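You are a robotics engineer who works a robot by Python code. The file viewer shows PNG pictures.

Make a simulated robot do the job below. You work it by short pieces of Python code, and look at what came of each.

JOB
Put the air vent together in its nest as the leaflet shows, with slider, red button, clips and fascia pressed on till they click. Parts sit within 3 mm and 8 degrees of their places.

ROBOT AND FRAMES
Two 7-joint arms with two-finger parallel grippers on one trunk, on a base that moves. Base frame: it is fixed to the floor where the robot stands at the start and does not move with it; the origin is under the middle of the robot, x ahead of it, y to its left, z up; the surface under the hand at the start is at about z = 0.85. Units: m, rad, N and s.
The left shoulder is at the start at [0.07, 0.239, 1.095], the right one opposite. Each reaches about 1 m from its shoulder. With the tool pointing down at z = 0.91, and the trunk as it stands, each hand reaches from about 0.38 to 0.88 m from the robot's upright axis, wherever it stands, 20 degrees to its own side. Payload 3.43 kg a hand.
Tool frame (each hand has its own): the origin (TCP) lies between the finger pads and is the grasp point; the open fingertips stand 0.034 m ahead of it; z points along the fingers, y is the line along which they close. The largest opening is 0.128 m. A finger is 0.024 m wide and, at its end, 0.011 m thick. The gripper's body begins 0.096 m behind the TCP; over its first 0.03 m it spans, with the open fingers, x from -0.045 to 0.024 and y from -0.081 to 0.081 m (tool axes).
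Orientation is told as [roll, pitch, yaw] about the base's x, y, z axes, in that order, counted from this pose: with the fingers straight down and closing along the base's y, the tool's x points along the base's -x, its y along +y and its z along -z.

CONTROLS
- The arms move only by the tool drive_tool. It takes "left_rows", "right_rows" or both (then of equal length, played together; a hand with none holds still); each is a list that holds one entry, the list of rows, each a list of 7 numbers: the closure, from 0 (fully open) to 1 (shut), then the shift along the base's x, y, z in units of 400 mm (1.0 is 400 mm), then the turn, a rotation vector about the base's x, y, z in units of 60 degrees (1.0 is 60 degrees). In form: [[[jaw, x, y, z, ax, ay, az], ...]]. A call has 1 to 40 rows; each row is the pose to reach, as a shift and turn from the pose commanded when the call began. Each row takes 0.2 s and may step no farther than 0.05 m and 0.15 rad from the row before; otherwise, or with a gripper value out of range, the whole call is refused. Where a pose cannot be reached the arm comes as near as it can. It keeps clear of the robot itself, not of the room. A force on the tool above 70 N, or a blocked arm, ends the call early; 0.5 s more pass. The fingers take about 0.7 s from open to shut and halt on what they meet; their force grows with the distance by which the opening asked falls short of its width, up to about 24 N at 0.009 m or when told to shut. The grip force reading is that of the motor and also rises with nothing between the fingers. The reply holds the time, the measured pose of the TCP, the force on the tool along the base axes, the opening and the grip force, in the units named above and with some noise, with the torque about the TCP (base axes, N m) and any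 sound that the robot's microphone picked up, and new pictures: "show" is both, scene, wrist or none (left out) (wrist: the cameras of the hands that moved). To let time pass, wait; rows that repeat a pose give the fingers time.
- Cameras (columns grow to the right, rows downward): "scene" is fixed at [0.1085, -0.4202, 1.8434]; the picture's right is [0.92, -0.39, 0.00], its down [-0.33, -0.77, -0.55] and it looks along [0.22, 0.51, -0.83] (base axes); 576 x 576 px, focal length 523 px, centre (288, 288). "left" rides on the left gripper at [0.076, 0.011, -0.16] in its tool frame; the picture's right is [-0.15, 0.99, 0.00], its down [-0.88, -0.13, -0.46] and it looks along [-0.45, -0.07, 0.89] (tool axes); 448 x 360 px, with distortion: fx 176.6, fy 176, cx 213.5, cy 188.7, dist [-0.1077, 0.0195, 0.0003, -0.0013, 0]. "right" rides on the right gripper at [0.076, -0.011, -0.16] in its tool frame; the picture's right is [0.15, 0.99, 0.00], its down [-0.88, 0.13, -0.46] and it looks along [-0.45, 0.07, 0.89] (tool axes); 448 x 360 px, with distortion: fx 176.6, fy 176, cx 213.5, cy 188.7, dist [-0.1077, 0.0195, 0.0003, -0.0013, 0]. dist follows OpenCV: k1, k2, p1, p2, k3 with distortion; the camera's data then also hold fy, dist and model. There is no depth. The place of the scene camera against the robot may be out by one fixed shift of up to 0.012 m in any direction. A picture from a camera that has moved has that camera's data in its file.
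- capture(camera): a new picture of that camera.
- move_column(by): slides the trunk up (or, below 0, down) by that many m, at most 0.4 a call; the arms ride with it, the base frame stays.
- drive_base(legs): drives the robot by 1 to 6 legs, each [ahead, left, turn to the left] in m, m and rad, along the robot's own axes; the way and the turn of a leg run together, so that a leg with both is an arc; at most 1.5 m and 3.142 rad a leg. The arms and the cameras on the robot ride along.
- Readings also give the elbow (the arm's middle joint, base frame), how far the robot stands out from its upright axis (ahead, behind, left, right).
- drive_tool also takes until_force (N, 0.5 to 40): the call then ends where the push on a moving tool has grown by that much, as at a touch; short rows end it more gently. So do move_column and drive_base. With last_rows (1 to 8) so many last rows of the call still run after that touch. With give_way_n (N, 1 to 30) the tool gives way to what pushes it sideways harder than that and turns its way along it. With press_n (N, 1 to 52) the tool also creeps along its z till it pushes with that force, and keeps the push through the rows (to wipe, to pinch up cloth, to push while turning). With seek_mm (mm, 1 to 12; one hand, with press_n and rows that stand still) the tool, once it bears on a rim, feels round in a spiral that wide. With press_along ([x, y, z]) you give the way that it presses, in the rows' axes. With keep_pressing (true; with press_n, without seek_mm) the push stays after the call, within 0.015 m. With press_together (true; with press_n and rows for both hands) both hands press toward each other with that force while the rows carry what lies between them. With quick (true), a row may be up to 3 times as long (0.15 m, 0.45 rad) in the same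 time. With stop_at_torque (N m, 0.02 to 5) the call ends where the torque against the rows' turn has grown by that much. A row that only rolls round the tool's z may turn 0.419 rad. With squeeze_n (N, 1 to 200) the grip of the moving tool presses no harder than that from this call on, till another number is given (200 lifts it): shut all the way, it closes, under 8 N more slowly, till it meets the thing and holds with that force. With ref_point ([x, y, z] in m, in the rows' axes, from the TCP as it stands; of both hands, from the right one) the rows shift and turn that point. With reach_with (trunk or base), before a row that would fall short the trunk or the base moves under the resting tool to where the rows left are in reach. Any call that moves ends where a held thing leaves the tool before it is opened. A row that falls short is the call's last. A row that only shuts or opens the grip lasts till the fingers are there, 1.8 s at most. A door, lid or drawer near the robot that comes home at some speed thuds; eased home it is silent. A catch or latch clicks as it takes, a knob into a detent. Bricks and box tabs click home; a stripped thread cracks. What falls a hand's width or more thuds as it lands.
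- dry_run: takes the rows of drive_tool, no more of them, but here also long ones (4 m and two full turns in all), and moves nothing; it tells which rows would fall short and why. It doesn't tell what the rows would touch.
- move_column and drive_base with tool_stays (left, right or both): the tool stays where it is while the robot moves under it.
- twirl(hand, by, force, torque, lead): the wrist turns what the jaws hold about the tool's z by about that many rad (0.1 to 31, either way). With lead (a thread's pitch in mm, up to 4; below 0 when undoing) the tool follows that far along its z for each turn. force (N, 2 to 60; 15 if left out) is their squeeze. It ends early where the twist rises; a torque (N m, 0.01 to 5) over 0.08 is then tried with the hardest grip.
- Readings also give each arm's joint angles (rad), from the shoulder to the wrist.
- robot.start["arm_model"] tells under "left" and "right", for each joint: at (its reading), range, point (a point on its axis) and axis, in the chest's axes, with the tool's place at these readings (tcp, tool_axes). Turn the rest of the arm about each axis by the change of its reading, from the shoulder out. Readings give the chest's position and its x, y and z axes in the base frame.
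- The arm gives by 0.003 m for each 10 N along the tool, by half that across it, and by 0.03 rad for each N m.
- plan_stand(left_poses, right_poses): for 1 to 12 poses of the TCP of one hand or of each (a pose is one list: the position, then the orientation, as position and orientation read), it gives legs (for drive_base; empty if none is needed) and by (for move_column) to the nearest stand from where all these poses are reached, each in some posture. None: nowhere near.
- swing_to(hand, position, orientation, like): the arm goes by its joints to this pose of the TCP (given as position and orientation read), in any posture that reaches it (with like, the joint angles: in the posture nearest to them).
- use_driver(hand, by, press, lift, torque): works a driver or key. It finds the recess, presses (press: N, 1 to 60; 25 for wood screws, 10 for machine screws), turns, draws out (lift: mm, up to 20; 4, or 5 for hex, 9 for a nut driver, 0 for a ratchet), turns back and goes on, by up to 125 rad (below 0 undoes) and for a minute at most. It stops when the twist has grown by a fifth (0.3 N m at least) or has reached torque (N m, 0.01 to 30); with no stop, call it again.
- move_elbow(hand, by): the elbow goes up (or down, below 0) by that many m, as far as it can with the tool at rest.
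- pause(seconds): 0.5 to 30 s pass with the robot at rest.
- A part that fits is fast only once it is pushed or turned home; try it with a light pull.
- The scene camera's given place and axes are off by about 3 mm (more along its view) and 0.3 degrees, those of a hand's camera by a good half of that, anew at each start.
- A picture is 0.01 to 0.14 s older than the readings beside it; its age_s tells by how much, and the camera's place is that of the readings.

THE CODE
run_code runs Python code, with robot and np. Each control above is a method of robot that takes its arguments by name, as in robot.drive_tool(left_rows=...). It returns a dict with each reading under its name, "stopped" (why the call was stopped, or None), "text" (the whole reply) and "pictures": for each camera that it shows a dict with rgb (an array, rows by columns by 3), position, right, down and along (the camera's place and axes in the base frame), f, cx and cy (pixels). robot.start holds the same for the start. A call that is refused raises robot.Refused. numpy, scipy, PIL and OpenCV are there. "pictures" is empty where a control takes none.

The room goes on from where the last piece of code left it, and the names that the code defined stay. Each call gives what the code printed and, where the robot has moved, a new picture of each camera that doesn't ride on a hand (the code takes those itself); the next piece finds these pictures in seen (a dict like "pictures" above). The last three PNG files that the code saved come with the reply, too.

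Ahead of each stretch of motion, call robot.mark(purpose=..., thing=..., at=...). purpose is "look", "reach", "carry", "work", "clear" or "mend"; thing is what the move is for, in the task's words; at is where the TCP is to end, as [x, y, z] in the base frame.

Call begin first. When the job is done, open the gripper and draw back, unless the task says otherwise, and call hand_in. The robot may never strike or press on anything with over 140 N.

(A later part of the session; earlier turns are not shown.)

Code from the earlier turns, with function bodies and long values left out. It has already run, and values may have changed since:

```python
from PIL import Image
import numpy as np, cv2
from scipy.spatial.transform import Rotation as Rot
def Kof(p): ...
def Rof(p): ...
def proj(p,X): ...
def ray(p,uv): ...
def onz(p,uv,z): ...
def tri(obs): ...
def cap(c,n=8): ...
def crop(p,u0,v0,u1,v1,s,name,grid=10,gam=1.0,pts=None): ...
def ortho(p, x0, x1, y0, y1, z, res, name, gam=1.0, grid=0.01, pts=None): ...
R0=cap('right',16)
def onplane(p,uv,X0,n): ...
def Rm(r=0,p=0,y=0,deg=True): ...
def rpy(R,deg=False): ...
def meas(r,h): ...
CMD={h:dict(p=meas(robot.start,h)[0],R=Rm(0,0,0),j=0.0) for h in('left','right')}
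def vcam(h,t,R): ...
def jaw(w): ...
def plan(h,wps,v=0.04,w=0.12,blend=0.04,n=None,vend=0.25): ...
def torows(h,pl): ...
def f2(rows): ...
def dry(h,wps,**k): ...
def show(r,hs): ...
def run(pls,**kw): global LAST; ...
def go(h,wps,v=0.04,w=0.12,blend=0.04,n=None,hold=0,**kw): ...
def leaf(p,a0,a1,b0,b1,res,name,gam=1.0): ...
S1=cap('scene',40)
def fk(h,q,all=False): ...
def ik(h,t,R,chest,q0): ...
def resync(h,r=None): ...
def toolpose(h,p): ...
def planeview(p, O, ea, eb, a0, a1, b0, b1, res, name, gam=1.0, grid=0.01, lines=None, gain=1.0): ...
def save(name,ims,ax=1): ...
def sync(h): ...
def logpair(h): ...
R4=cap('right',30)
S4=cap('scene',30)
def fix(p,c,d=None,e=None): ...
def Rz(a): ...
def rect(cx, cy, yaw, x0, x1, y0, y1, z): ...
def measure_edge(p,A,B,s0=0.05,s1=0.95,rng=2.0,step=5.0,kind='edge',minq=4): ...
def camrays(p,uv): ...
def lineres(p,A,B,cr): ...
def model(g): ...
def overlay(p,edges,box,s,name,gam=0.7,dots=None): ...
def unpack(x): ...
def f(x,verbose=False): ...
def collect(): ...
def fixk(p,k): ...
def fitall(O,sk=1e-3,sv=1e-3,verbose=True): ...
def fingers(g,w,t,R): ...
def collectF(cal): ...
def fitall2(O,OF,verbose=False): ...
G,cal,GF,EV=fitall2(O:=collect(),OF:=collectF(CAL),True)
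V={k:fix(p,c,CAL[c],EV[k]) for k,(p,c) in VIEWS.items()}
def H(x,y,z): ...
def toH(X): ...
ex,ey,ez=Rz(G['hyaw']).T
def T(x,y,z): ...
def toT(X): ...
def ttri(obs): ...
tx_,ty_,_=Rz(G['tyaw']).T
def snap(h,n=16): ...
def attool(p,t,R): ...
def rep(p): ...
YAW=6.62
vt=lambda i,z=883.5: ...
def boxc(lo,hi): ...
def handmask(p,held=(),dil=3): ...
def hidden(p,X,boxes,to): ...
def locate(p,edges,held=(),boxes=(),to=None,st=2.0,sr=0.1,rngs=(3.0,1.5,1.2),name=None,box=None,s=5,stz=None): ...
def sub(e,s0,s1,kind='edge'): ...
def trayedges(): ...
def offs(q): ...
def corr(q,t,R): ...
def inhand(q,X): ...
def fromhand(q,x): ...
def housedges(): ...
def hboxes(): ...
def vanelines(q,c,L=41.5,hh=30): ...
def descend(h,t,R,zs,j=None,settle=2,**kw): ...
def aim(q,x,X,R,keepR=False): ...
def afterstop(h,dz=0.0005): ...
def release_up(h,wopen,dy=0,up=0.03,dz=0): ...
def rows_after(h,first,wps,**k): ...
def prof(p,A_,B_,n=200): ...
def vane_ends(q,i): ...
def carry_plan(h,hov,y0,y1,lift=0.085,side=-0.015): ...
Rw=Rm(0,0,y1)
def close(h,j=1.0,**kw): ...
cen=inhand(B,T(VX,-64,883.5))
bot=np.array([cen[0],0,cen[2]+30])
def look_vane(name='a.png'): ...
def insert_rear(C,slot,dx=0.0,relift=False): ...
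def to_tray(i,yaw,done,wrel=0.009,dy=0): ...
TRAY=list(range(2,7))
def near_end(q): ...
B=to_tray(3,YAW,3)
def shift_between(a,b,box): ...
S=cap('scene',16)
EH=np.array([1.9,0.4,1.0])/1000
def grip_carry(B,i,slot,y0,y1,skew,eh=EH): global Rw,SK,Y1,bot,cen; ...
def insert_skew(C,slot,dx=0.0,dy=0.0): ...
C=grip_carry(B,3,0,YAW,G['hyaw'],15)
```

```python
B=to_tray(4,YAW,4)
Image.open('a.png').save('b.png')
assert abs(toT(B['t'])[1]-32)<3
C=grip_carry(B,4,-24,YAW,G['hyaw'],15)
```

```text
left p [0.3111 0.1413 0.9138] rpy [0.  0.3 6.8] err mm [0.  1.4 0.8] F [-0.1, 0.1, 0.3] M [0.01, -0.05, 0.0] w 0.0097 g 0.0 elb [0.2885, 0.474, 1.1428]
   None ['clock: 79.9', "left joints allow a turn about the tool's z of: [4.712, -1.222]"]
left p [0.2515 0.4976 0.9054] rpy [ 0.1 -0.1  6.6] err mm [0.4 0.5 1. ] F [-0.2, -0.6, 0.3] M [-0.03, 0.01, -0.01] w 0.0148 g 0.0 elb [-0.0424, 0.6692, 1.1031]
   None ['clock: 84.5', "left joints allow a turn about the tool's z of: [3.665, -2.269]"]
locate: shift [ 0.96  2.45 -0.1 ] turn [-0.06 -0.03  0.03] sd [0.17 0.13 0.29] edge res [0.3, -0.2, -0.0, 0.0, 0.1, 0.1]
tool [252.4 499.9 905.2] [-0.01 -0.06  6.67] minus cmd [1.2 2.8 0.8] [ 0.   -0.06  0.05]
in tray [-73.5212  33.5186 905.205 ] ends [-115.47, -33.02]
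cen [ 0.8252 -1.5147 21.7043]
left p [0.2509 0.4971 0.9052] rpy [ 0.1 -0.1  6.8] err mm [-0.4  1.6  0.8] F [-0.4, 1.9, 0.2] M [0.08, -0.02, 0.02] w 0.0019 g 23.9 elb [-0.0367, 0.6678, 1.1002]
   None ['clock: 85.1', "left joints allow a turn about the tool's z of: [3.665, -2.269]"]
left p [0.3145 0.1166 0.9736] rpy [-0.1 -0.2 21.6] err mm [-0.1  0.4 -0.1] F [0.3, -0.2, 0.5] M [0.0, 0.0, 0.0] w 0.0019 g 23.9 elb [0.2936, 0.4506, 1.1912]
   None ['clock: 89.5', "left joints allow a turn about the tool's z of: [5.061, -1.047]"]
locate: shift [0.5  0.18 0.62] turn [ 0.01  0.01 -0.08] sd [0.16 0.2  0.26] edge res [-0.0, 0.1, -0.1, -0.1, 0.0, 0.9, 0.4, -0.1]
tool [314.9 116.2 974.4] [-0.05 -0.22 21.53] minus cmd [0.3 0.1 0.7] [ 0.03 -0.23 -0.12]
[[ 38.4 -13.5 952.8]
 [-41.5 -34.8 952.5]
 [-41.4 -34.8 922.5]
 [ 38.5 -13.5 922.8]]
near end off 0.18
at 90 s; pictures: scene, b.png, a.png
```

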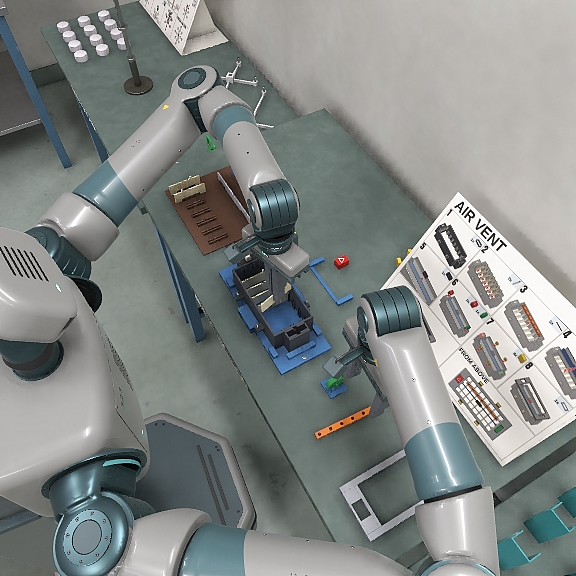

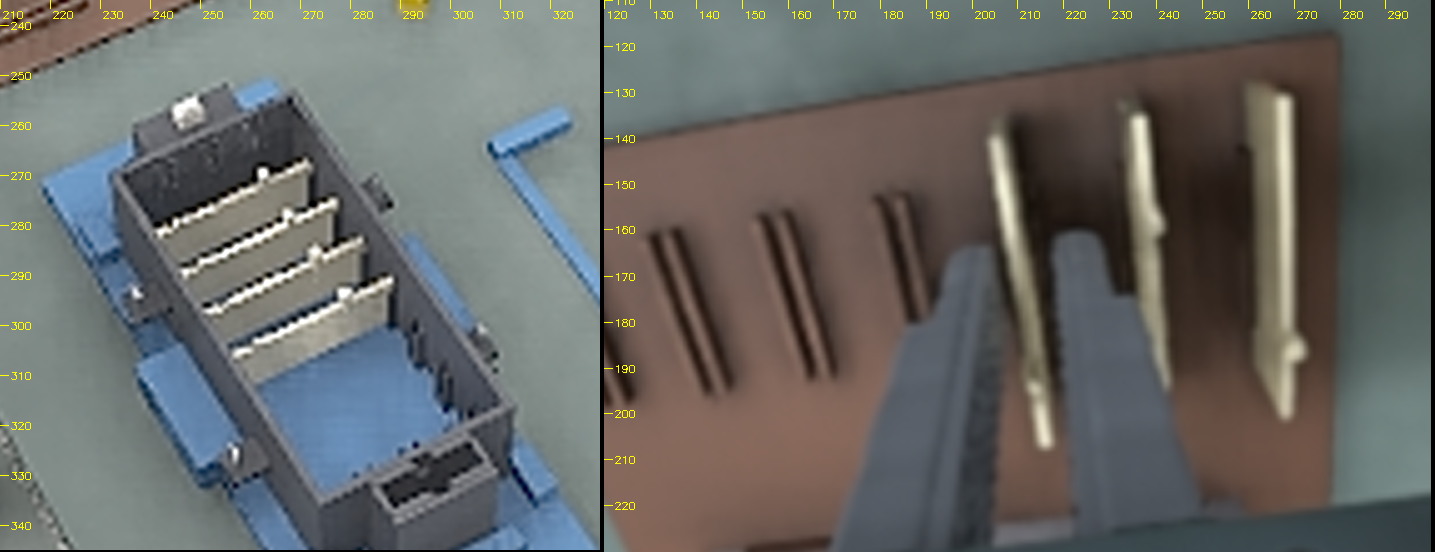

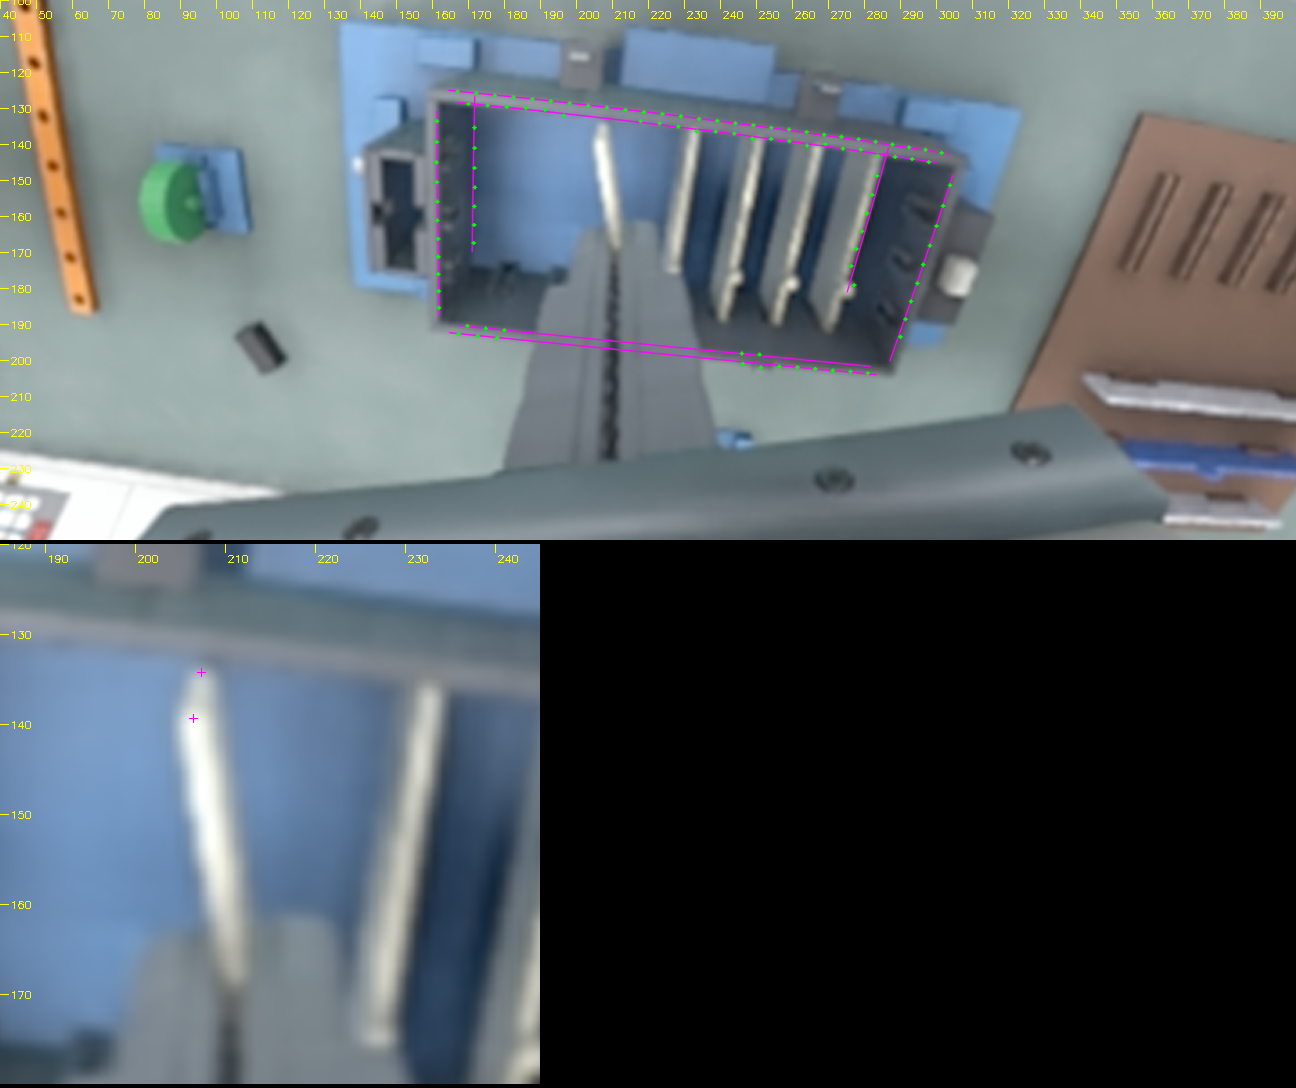

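```python
D=insert_skew(C,-24,dx=0.0)
zb=toH(fromhand(D,bot))[2]; assert zb<863, zb
ET=np.array([0.6,2.4,0.8])/1000
B=to_tray(6,YAW,5)
Image.open('a.png').save('b.png')
assert abs(toT(B['t'])[1]-96)<3
def housedges():
    E=model(G); return [sub(E[k],.04,.96) for k in('riN','riF','riL','riR','roN','roF')]
C=grip_carry(B,6,-48,YAW,G['hyaw'],15,eh=np.array([1.0,0.2,1.0])/1000)
```

```text
left p [0.3167 0.1171 0.9127] rpy [0.1 0.1 6.5] err mm [0.5 0.8 3.2] F [0.7, 0.4, 0.7] M [-0.03, 0.02, -0.02] w 0.0019 g 24.2 elb [0.3018, 0.4567, 1.1395]
   stopped in row 22 (left hand): the force on the tool changed by as much as was asked; the commanded pose now lies on the row's line, as far along as the tool got ['clock: 94.5', "left joints allow a turn about the tool's z of: [4.712, -1.222]", "stopped in row 22 (left hand): the force on the tool changed by as much as was asked; the commanded pose now lies on the row's line, as far along as the tool got"]
locate: shift [-0.23 -0.58  0.25] turn [ 0.08 -0.05  0.09] sd [0.1  0.14 0.15] edge res [0.1, 0.3, -0.2, -0.1, 0.0, 0.4, 0.2, -0.0]
tool [316.8 116.4 913.5] [0.08 0.07 6.62] minus cmd [0.5 0.  1.3] [ 0.07  0.07 -0.08]
[[ 41.5 -24.  891.7]
 [-41.1 -24.  891.8]
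 [-41.1 -24.  861.8]
 [ 41.5 -24.  861.7]]
left p [0.3168 0.1176 0.9129] rpy [0.1 0.2 6.5] err mm [0.6 1.3 0.7] F [-0.4, -0.1, -0.8] M [-0.01, -0.02, 0.0] w 0.0098 g 0.0 elb [0.3018, 0.4567, 1.1395]
   None ['clock: 95.2', "left joints allow a turn about the tool's z of: [4.712, -1.222]"]
left p [0.2447 0.5608 0.9061] rpy [-0.1 -0.1  6.4] err mm [1.2 1.4 1.9] F [0.2, -0.4, 0.0] M [0.03, 0.01, -0.04] w 0.0138 g 0.2 elb [-0.0773, 0.666, 1.0991]
   None ['clock: 100.4', "left joints allow a turn about the tool's z of: [3.491, -2.443]"]
locate: shift [-0.51  1.26  0.01] turn [-0.02 -0.01  0.  ] sd [0.21 0.14 0.47] edge res [-0.0, -0.1, 0.0, 0.0]
tool [244.1 561.3 905.7] [-0.17 -0.13  6.41] minus cmd [0.7 1.9 1.5] [-0.16 -0.14 -0.21]
in tray [-74.6441  95.4914 905.7268] ends [-118.08, -34.88]
cen [ 1.5863  0.5703 22.2217]
left p [0.2442 0.5615 0.9066] rpy [0.  0.  6.6] err mm [0.7 2.1 2.4] F [-1.6, 2.8, 0.6] M [0.12, 0.03, 0.04] w 0.0018 g 23.9 elb [-0.0768, 0.6728, 1.0954]
   None ['clock: 101.3', "left joints allow a turn about the tool's z of: [3.491, -2.443]"]
left p [0.319  0.0914 0.976 ] rpy [-0.1 -0.1 21.7] err mm [ 0.  -1.4  1.8] F [1.0, -0.1, -0.4] M [0.05, -0.01, 0.0] w 0.0018 g 23.9 elb [0.3094, 0.4274, 1.1861]
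   None ['clock: 106.0', "left joints allow a turn about the tool's z of: [5.061, -1.047]"]
locate: shift [0.88 0.03 0.43] turn [0.   0.   0.03] sd [0.17 0.2  0.31] edge res [0.0, 0.2, 0.0, 0.0, -0.1, 0.0]
tool [319.9  91.3 976.6] [-0.08 -0.14 21.65] minus cmd [ 0.9 -1.5  2.3] [-0.02 -0.16  0.01]
[[ 39.7 -39.  954.4]
 [-40.1 -60.4 954.2]
 [-40.  -60.4 924.2]
 [ 39.8 -39.  924.4]]
near end off 0.38
at 106 s; pictures: scene, b.png, a.png
```

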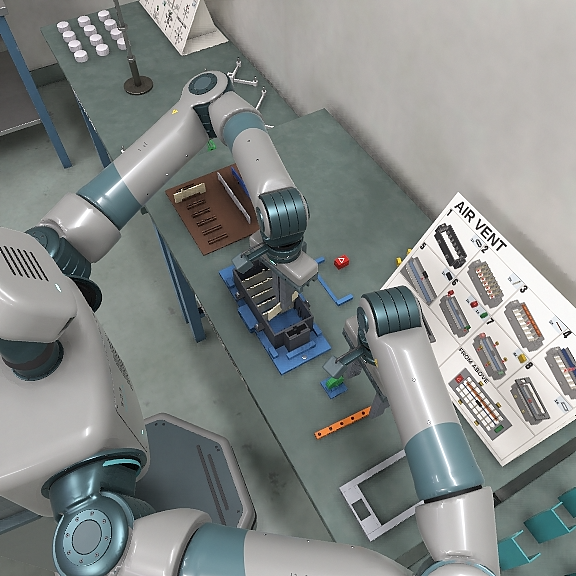

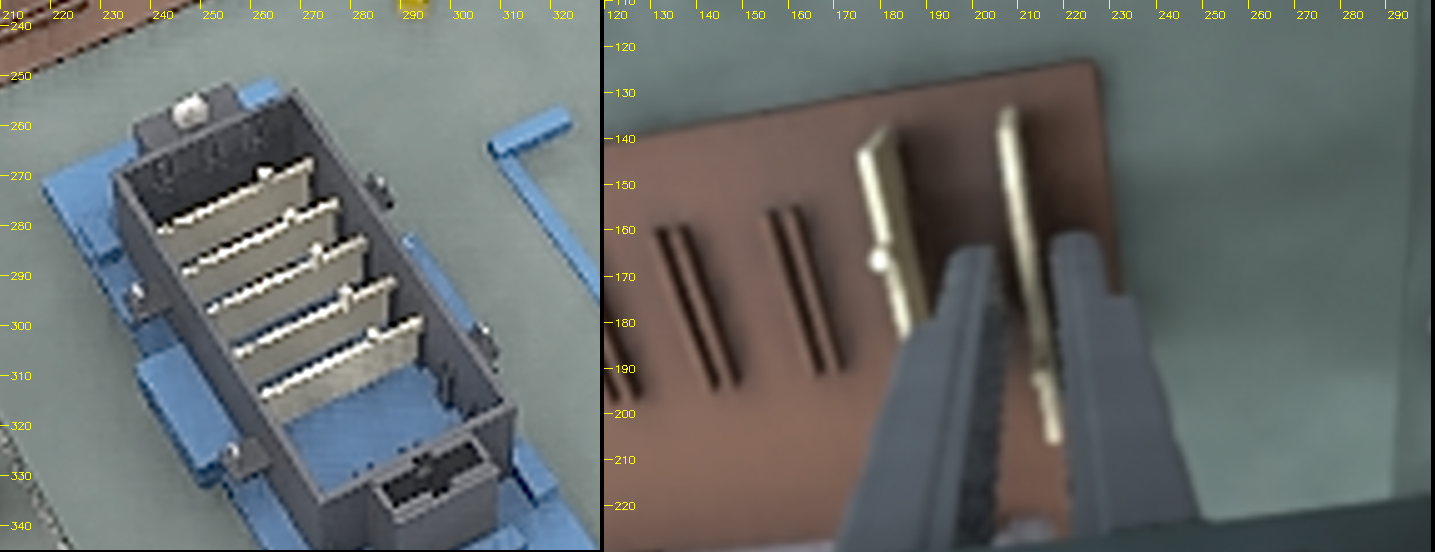

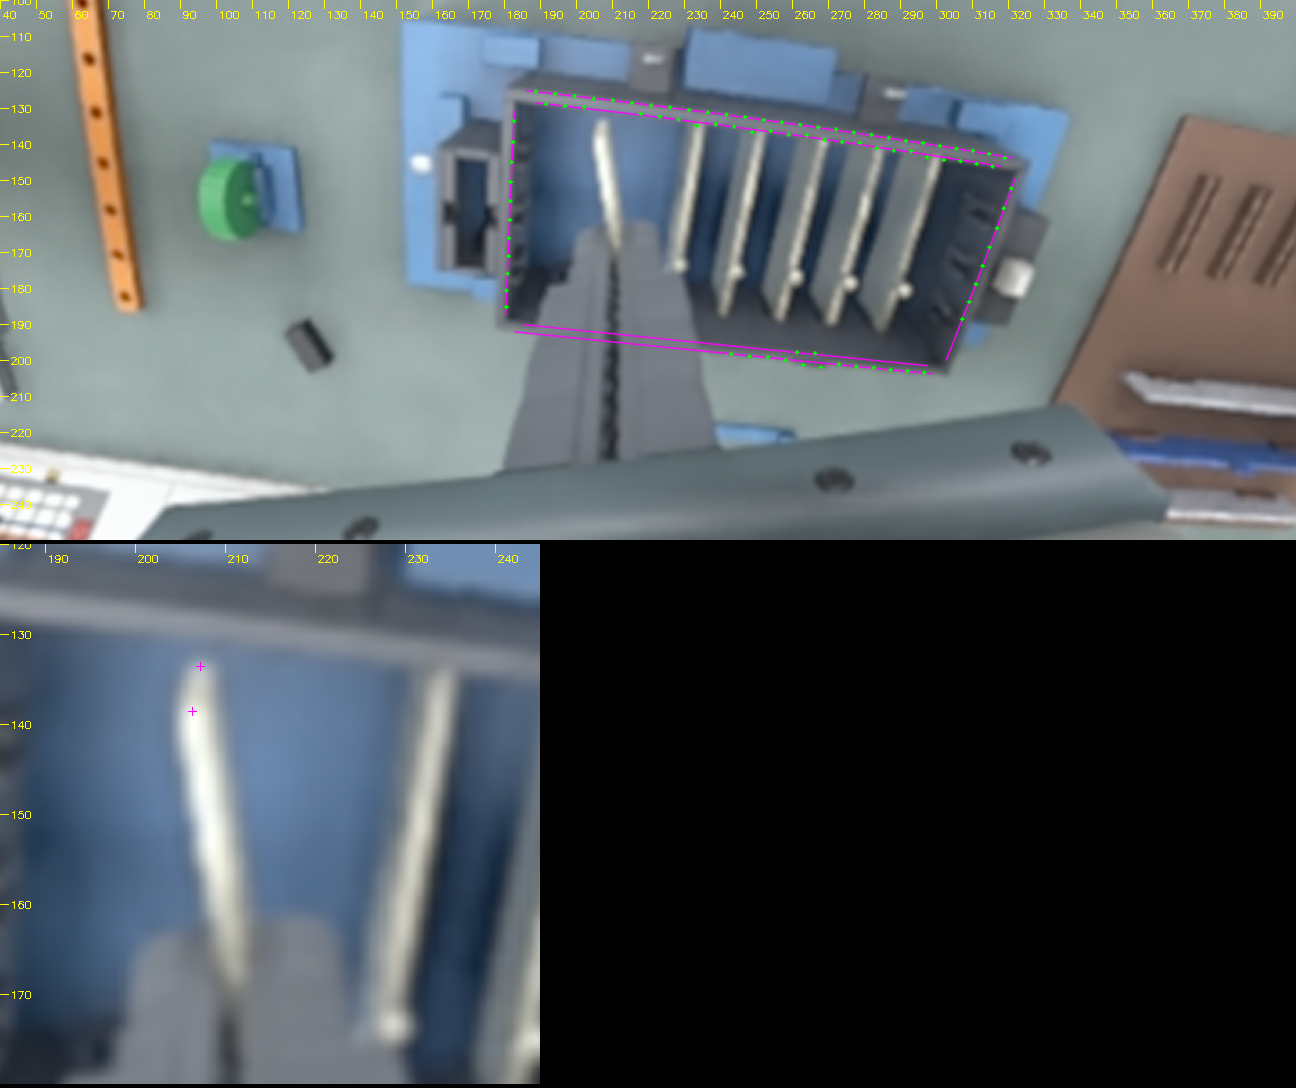

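```python
D=insert_skew(C,-48,dx=0.3,dy=-0.5)
zb=toH(fromhand(D,bot))[2]; assert zb<863, zb
ET=np.array([0.6,2.2,1.0])/1000
B=to_tray(5,YAW,7)
Image.open('a.png').save('b.png')
assert abs(toT(B['t'])[1]-64)<3
C=grip_carry(B,5,-72,YAW,G['hyaw']-180,15,eh=np.array([1.2,-0.4,1.4])/1000)
```

```text
left p [0.3202 0.0933 0.9127] rpy [-0.2  0.1  6.8] err mm [ 0.7 -0.4  4.3] F [-1.2, -0.7, 0.3] M [-0.05, -0.03, -0.02] w 0.0018 g 23.7 elb [0.3163, 0.4336, 1.1386]
   stopped in row 22 (left hand): the force on the tool changed by as much as was asked; the commanded pose now lies on the row's line, as far along as the tool got ['clock: 110.9', "left joints allow a turn about the tool's z of: [4.712, -1.222]", "stopped in row 22 (left hand): the force on the tool changed by as much as was asked; the commanded pose now lies on the row's line, as far along as the tool got"]
locate: shift [ 0.3  -0.05  0.45] turn [-0.01 -0.08  0.02] sd [0.11 0.12 0.19] edge res [0.2, 0.3, -0.1, -0.1, 0.0, 0.0]
tool [320.8  93.1 913.7] [-0.1   0.05  6.85] minus cmd [ 1.3 -0.6  1.5] [-0.11  0.04  0.21]
[[ 42.  -47.5 891.4]
 [-40.6 -47.8 891.5]
 [-40.6 -47.9 861.5]
 [ 42.  -47.6 861.4]]
left p [0.3194 0.0954 0.913 ] rpy [-0.2  0.2  6.8] err mm [-0.1  1.7  0.8] F [-0.2, 0.3, 0.0] M [-0.03, -0.01, 0.01] w 0.0101 g 0.1 elb [0.3119, 0.4322, 1.1394]
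   None ['clock: 111.6', "left joints allow a turn about the tool's z of: [4.712, -1.222]"]
left p [0.2471 0.5281 0.9042] rpy [-0.2 -0.1  6.6] err mm [-0.1  0.3  0.2] F [-0.3, 0.0, -0.2] M [-0.02, -0.01, 0.01] w 0.0143 g 0.0 elb [-0.0625, 0.6687, 1.102]
   None ['clock: 116.8', "left joints allow a turn about the tool's z of: [3.665, -2.269]"]
locate: shift [-1.13  1.38  0.64] turn [-0.01 -0.   -0.03] sd [0.18 0.16 0.4 ] edge res [0.1, 0.0, 0.0, 0.1]
tool [246.2 529.3 905.2] [-0.25 -0.09  6.65] minus cmd [-1.   1.5  1.2] [-0.23 -0.11  0.03]
in tray [-76.2998  63.4557 905.1946] ends [-117.78, -35.38]
cen [ 0.4126  0.6378 21.6915]
left p [0.2459 0.5291 0.9046] rpy [-0.1  0.   6.6] err mm [-1.2  0.6  0.6] F [-0.4, 2.1, -0.6] M [0.15, 0.05, -0.03] w 0.002 g 23.7 elb [-0.0587, 0.667, 1.1046]
   None ['clock: 117.5', "left joints allow a turn about the tool's z of: [3.491, -2.269]"]
left p [0.3209 0.0693 0.9738] rpy [   0.1    0.1 -158.2] err mm [1.2 0.4 0.5] F [-0.7, -1.4, 0.1] M [-0.04, 0.0, 0.0] w 0.002 g 24.4 elb [0.3248, 0.4054, 1.153]
   None ['clock: 124.1', "left joints allow a turn about the tool's z of: [1.92, -4.189]"]
locate: shift [-0.76 -1.21  0.53] turn [0.02 0.03 0.08] sd [0.19 0.19 0.33] edge res [0.0, 0.0, -0.0, 0.0, 0.1, 0.0]
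tool [320.2  68.3 974.4] [   0.05    0.04 -158.16] minus cmd [ 0.5 -0.5  1.1] [-0.03 -0.06  0.2 ]
[[-40.6 -82.9 952.7]
 [ 39.1 -61.2 952.7]
 [ 39.2 -61.3 922.7]
 [-40.5 -82.9 922.7]]
near end off -0.38
at 124 s; pictures: scene, b.png, a.png
```

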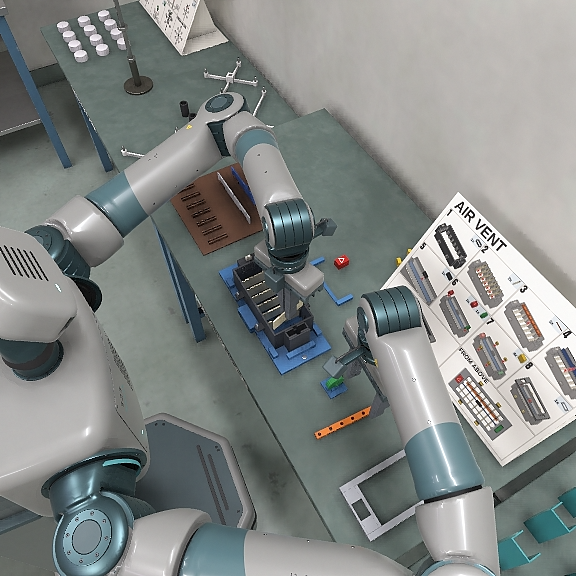

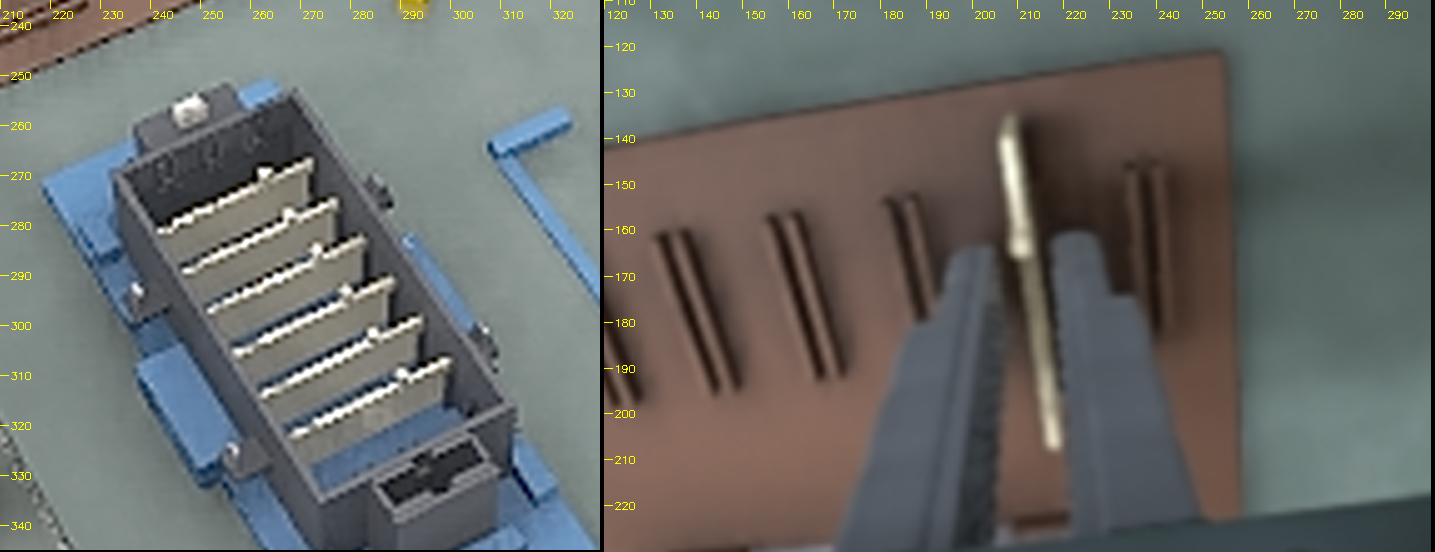

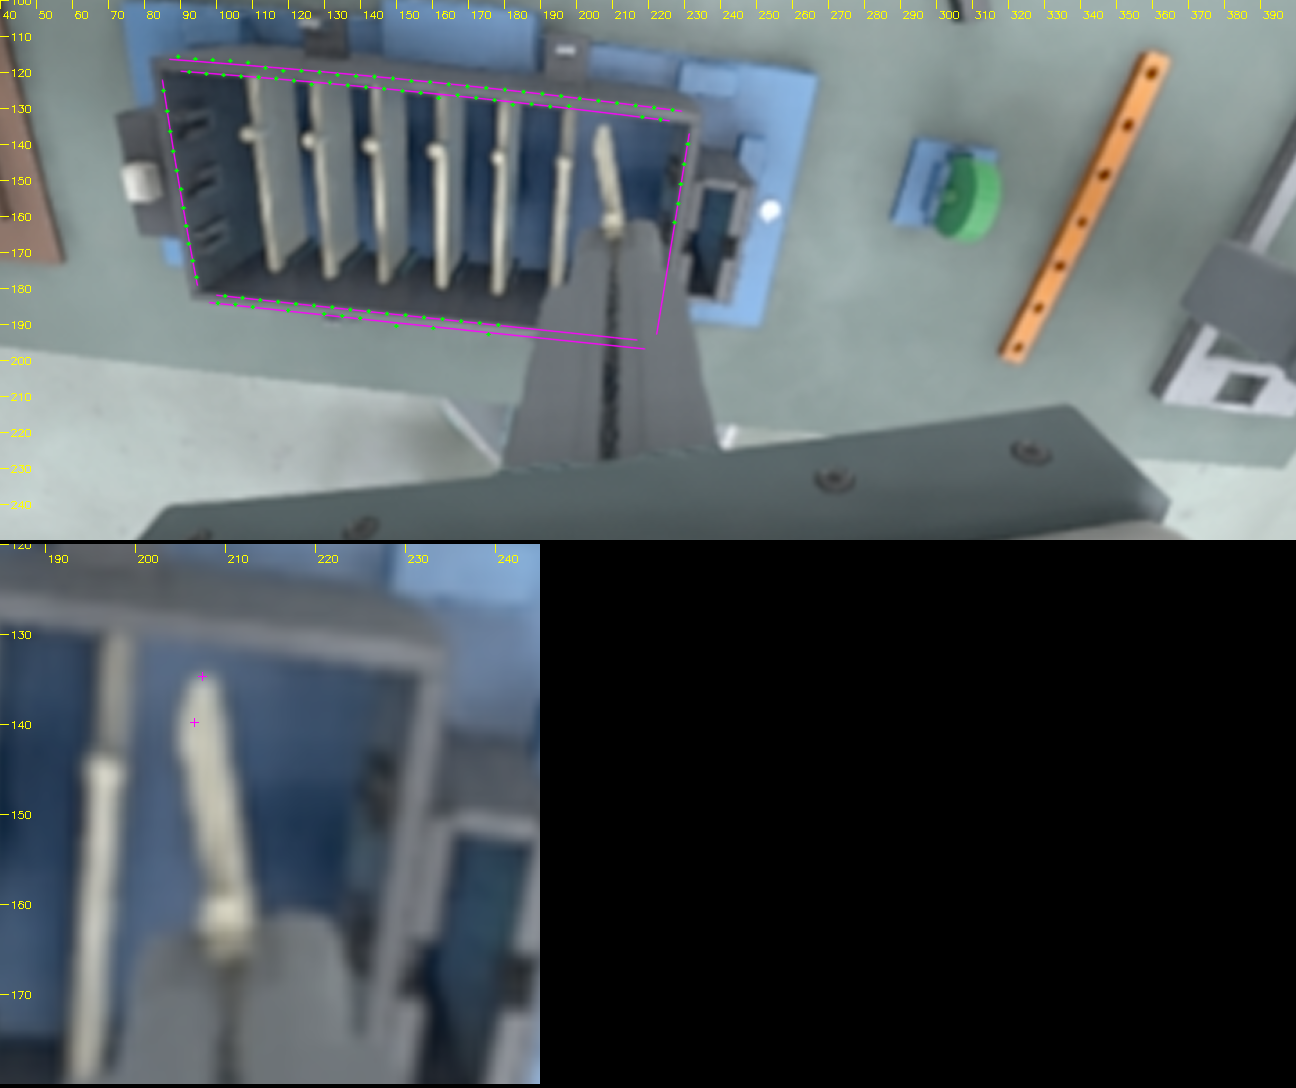

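```python
D=insert_skew(C,-72,dx=0.3,dy=0.3)
zb=toH(fromhand(D,bot))[2]; print(zb)
LD=D
# measure the link bar and the front vanes for the next steps
R5=snap('right',30); rep(R5)
crop(R5,185,80,275,200,9,'b.png');
```

```text
left p [0.3204 0.0694 0.9125] rpy [   0.1   -0.1 -173.3] err mm [-0.2 -0.   3.4] F [0.5, 0.0, 0.4] M [-0.03, -0.01, 0.01] w 0.002 g 23.7 elb [0.3307, 0.4043, 1.1067]
   stopped in row 22 (left hand): the force on the tool changed by as much as was asked; the commanded pose now lies on the row's line, as far along as the tool got ['clock: 129.2', "left joints allow a turn about the tool's z of: [1.571, -4.363]", "stopped in row 22 (left hand): the force on the tool changed by as much as was asked; the commanded pose now lies on the row's line, as far along as the tool got"]
locate: shift [ 0.98 -0.45  0.82] turn [0.07 0.   0.05] sd [0.16 0.13 0.33] edge res [0.0, -0.1, 0.0, 0.0, 0.0, 0.2]
tool [321.5  68.6 913.4] [  -0.05   -0.13 -173.23] minus cmd [ 0.9 -0.8  1.4] [0.04 0.14 0.23]
[[-40.7 -72.1 891.8]
 [ 41.9 -71.9 891.6]
 [ 41.8 -71.9 861.6]
 [-40.8 -72.1 861.8]]
861.6993964523465
tool [ 370.8 -151.2 1002. ] [ 0.   -0.04  1.63] minus cmd [ 0.8 -1.2  2. ] [ 0.   -0.04  0.13]
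at 129 s; pictures: scene, a.png, b.png
```

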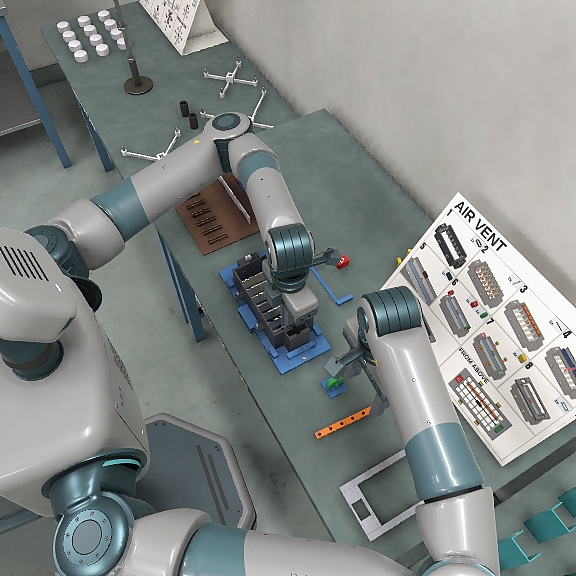

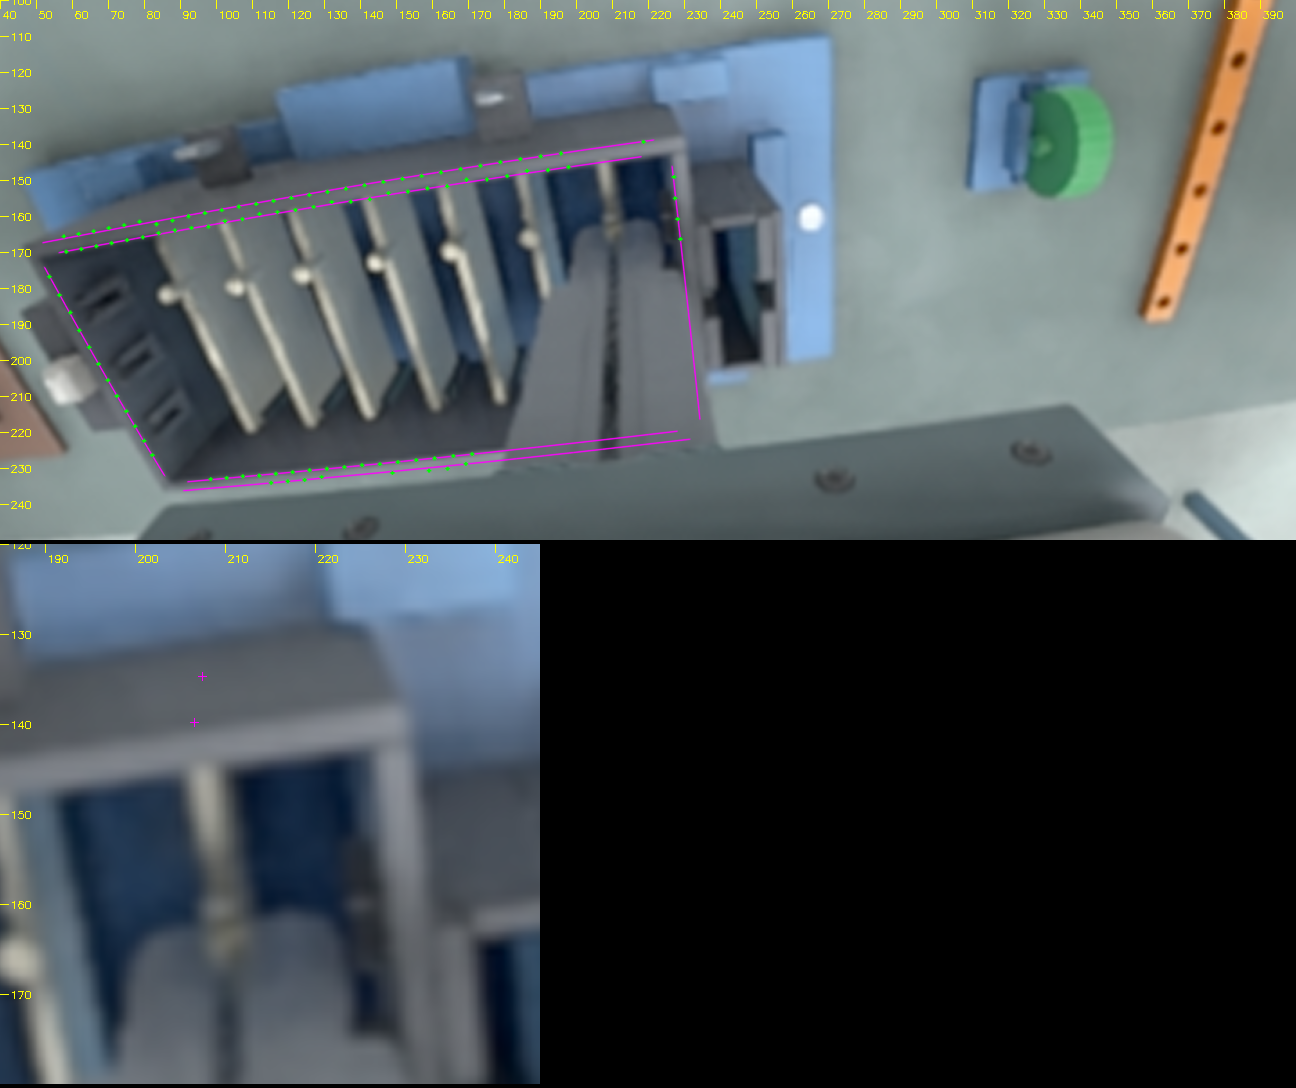

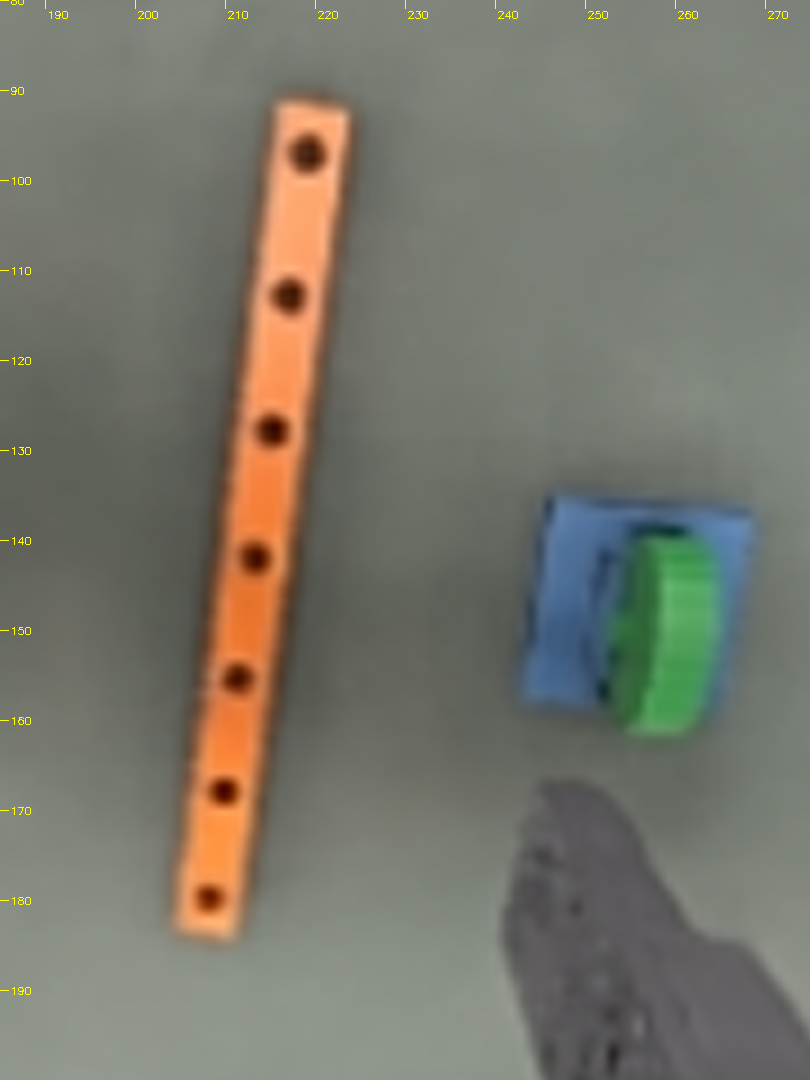

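```python
def blob(p,uv,r=3,dark=True,ch=None):
    a=p['rgbf'].sum(2) if ch is None else p['rgbf']@np.array(ch,float)
    u,v=uv
    for it in range(4):
        g=np.arange(-r,r+.01,.25); U,W=np.meshgrid(g,g); m=U**2+W**2<=r*r
        s=cv2.remap(a.astype(np.float32),(U+u).astype(np.float32),(W+v).astype(np.float32),cv2.INTER_CUBIC)
        if dark: s=-s
        w=np.clip(s-(s[m].min()+s[m].max())/2,0,None)*m; u+=(w*U).sum()/w.sum(); v+=(w*W).sum()/w.sum()
    return np.array([u,v])
h4=[blob(R4,uv) for uv in[(218.5,97),(216.8,113),(214.8,127.8),(212.9,142),(211,155.3),(209.3,168),(207.8,179.8)]]
hS=[blob(S1,uv,2.5) for uv in[(319,433.6),(330,428.3),(341.2,423),(352,417.8),(363,412.4),(373.5,407.3),(384,402.4)]]
h0=[blob(R0,proj(V['R0'],onz(V['R4'],u,0.855)),2.2) for u in h4]
X4=np.array([onz(V['R4'],u,0.855) for u in h4]); print(X4, np.linalg.norm(np.diff(X4,axis=0),axis=1))
for a,b,c in zip(h4,hS,h0): print(tri([(V['R4'],a),(V['S'],b),(V['R0'],c)]))
d=X4[-1]-X4[0]; print('yaw',np.degrees(np.arctan2(d[1],d[0])))
eb=d/np.linalg.norm(d); en=np.cross(ez,eb)
save('a.png',[planeview(V[v],X4[3]+en*s*0.0065+[0,0,-0.005],eb,ez,-0.085,0.085,-0.008,0.014,0.00013,None,grid=0.002*2.5) for v,s in(('R3',1),('S',-1))]+[planeview(LD,X4[3]+en*0.0065+[0,0,-0.005],eb,ez,-0.085,0.085,-0.008,0.014,0.00013,None,grid=0.005)]+[planeview(V['R4'],X4[3],eb,en,-0.085,0.085,-0.012,0.012,0.00013,None,grid=0.005)],0)
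ims=[planeview(V[v],T(0,0,871),-ty_,tx_,-0.115,0.115,-0.01,0.125,0.00032,None) for v in('L0','R3','R0','L2','S','L4')]
save('b.png',[np.concatenate(ims[i:i+3],0) for i in(0,3)],1)
```

```text
[[ 0.2896 -0.1551  0.855 ]
 [ 0.3131 -0.1538  0.855 ]
 [ 0.3369 -0.1529  0.855 ]
 [ 0.3606 -0.1518  0.855 ]
 [ 0.384  -0.1511  0.855 ]
 [ 0.4084 -0.1501  0.855 ]
 [ 0.4327 -0.1492  0.855 ]] [0.0235 0.0239 0.0238 0.0234 0.0244 0.0243]
(array([ 0.2892, -0.155 ,  0.8518]), [array([ 0. , -0.2]), array([ 0.2, -0. ]), array([ 0.1, -0. ])])
(array([ 0.3133, -0.1536,  0.8522]), [array([0.1, 0. ]), array([0., 0.]), array([-0., -0.])])
(array([ 0.3371, -0.153 ,  0.8522]), [array([-0.1, -0.1]), array([-0. , -0.1]), array([0. , 0.1])])
(array([ 0.3611, -0.1519,  0.8524]), [array([-0.1, -0.1]), array([-0.1, -0.1]), array([0. , 0.1])])
(array([ 0.3852, -0.151 ,  0.8523]), [array([-0. ,  0.2]), array([-0.4,  0.1]), array([-0.1,  0.2])])
(array([ 0.4095, -0.1501,  0.8519]), [array([-0.1, -0. ]), array([-0.1, -0. ]), array([-0. ,  0.1])])
(array([ 0.4338, -0.1491,  0.8517]), [array([-0. , -0.2]), array([-0. , -0.1]), array([-0. ,  0.1])])
yaw 2.3629941946421402
at 129 s; pictures: a.png, b.png
```

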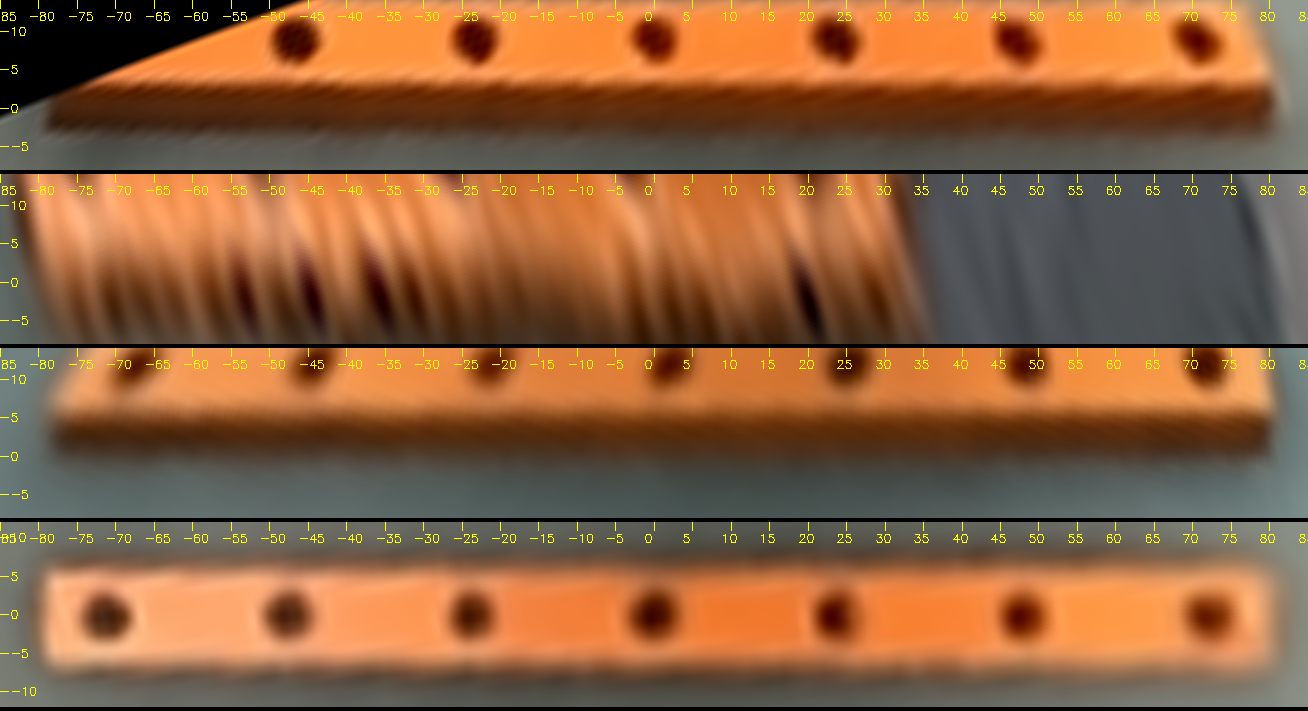

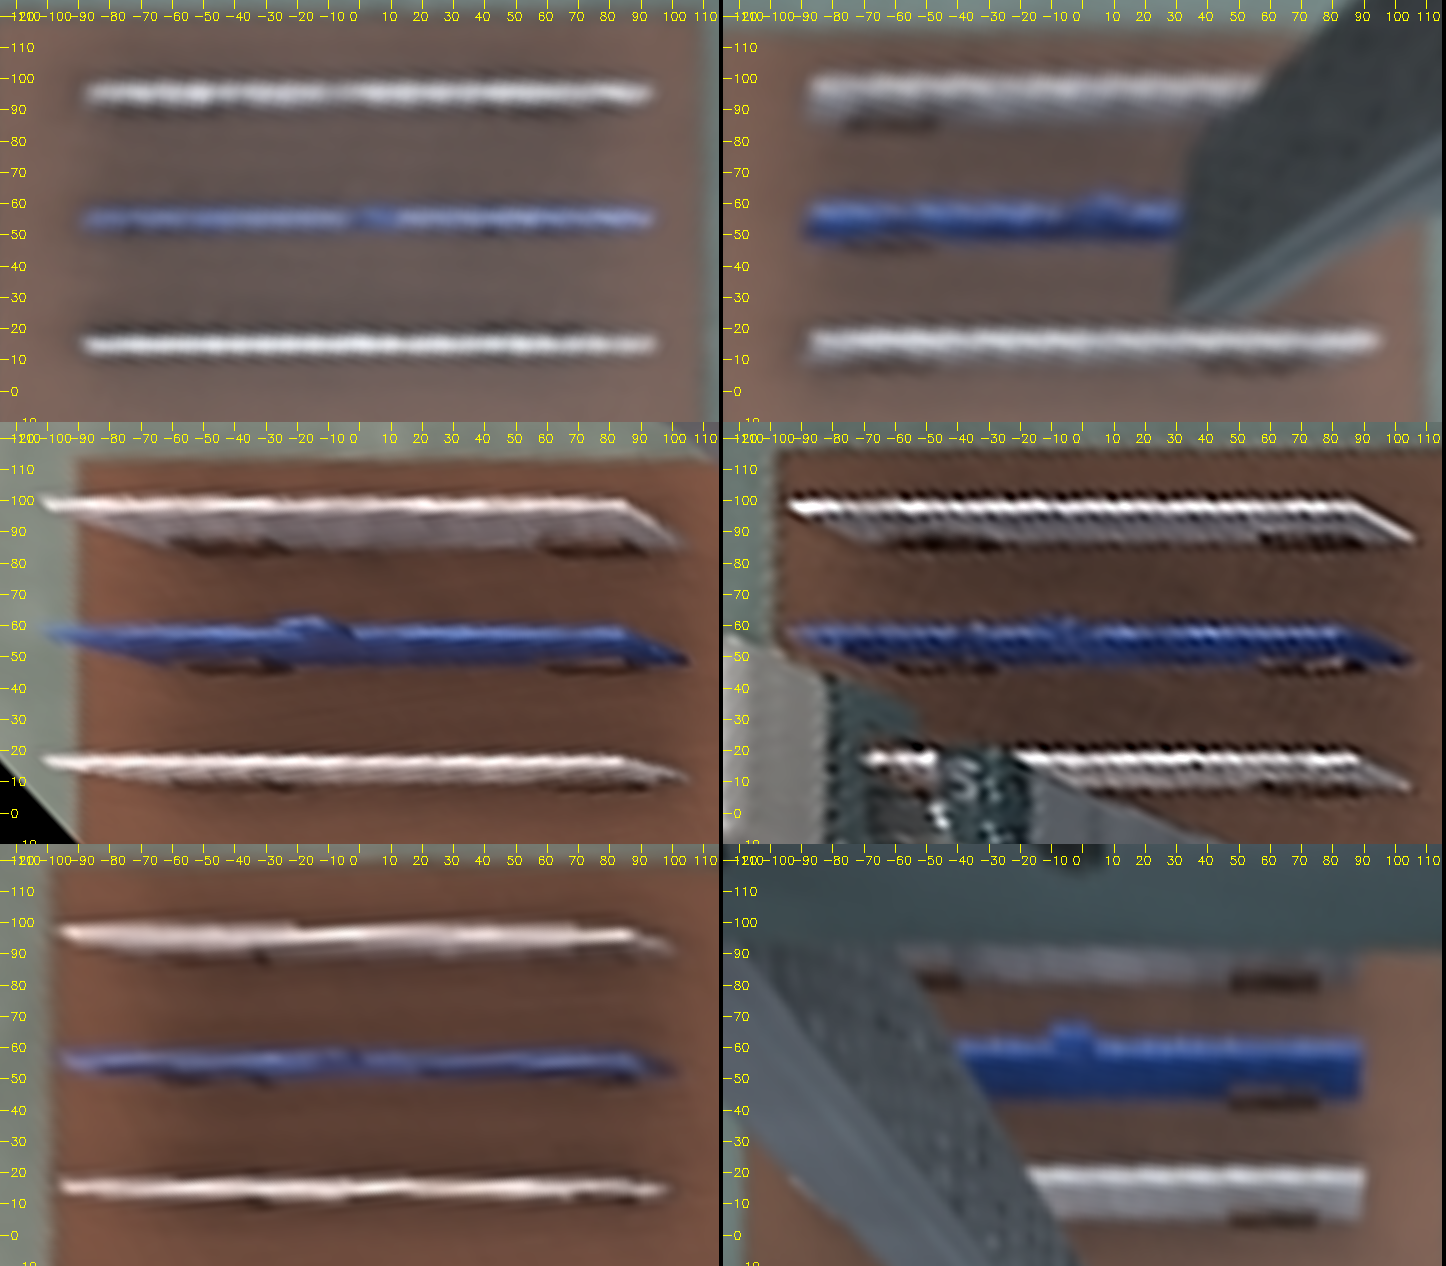

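```python
robot.mark(purpose='clear',thing='last rear vane',at=(CMD['left']['p']+[0,0,0.06]).tolist())
release_up('left',0.0056,dy=0.5)
p0=CMD['left']['p']; YF=G['tyaw']-90
gL=T(14.5,0,935)-ET
plL=plan('left',[(p0+[0,0,0.045],None,None),(p0+[0,0.012,0.066],Rm(0,0,-168),None),(gL+[0,-0.02,0.045],Rm(0,0,YF),jaw(0.02)),(gL,None,None)],v=0.03,w=0.13,blend=0.035)
BARC=np.array([0.3611,-0.1519,0.8545]); BY=2.35
gR=np.array([BARC[0]-0.0013,BARC[1],0.850+0.034+0.014])
plR=plan('right',[(gR+[0,0,0.04],Rm(0,0,BY),jaw(0.028)),(gR,None,None)],v=0.02)
plR=[(CMD['right']['p'],CMD['right']['R'],CMD['right']['j'])]*(len(plL)-len(plR))+plR
robot.mark(purpose='reach',thing='link bar',at=gR.tolist())
r=run({'left':plL,'right':plR})
R6=snap('right',30); rep(R6); L6=snap('left',30); rep(L6)
crop(R6,150,50,290,240,5.5,'a.png'); crop(L6,140,40,330,240,5.5,'b.png')
S=cap('scene',16); crop(S,210,235,330,365,7,'c.png',gam=0.7);
```

```text
left p [0.3213 0.0718 0.9133] rpy [   0.1   -0.1 -173.3] err mm [0.7 1.9 1.3] F [0.1, -0.3, 0.8] M [-0.02, 0.01, -0.02] w 0.0061 g 0.3 elb [0.329, 0.4037, 1.1026]
   None ['clock: 130.1', "left joints allow a turn about the tool's z of: [1.571, -4.363]"]
left p [0.3416 0.4747 0.9358] rpy [  0.    0.2 -83.5] err mm [-1.5  0.2  1.8] F [0.7, -0.7, 0.6] M [0.07, 0.0, -0.02] w 0.0195 g 0.0 elb [0.0555, 0.6507, 1.1049]
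right p [ 0.3594 -0.152   0.9001] rpy [ 0.3 -0.1  2.2] err mm [-0.4 -0.1  2.1] F [1.1, -0.6, 0.8] M [0.02, 0.01, 0.01] w 0.0278 g 0.0 elb [0.2857, -0.4835, 1.1227]
   None ['clock: 135.2', "left joints allow a turn about the tool's z of: [2.094, -3.665]", "right joints allow a turn about the tool's z of: [4.712, -1.222]"]
tool [ 359.6 -152.   900.4] [ 0.36 -0.08  2.24] minus cmd [-0.2 -0.1  2.4] [ 0.36 -0.07 -0.11]
tool [341.9 474.6 935.7] [  0.05   0.07 -83.54] minus cmd [-1.1  0.1  1.7] [ 0.08 -0.04 -0.13]
at 135 s; pictures: scene, a.png, b.png, c.png
```

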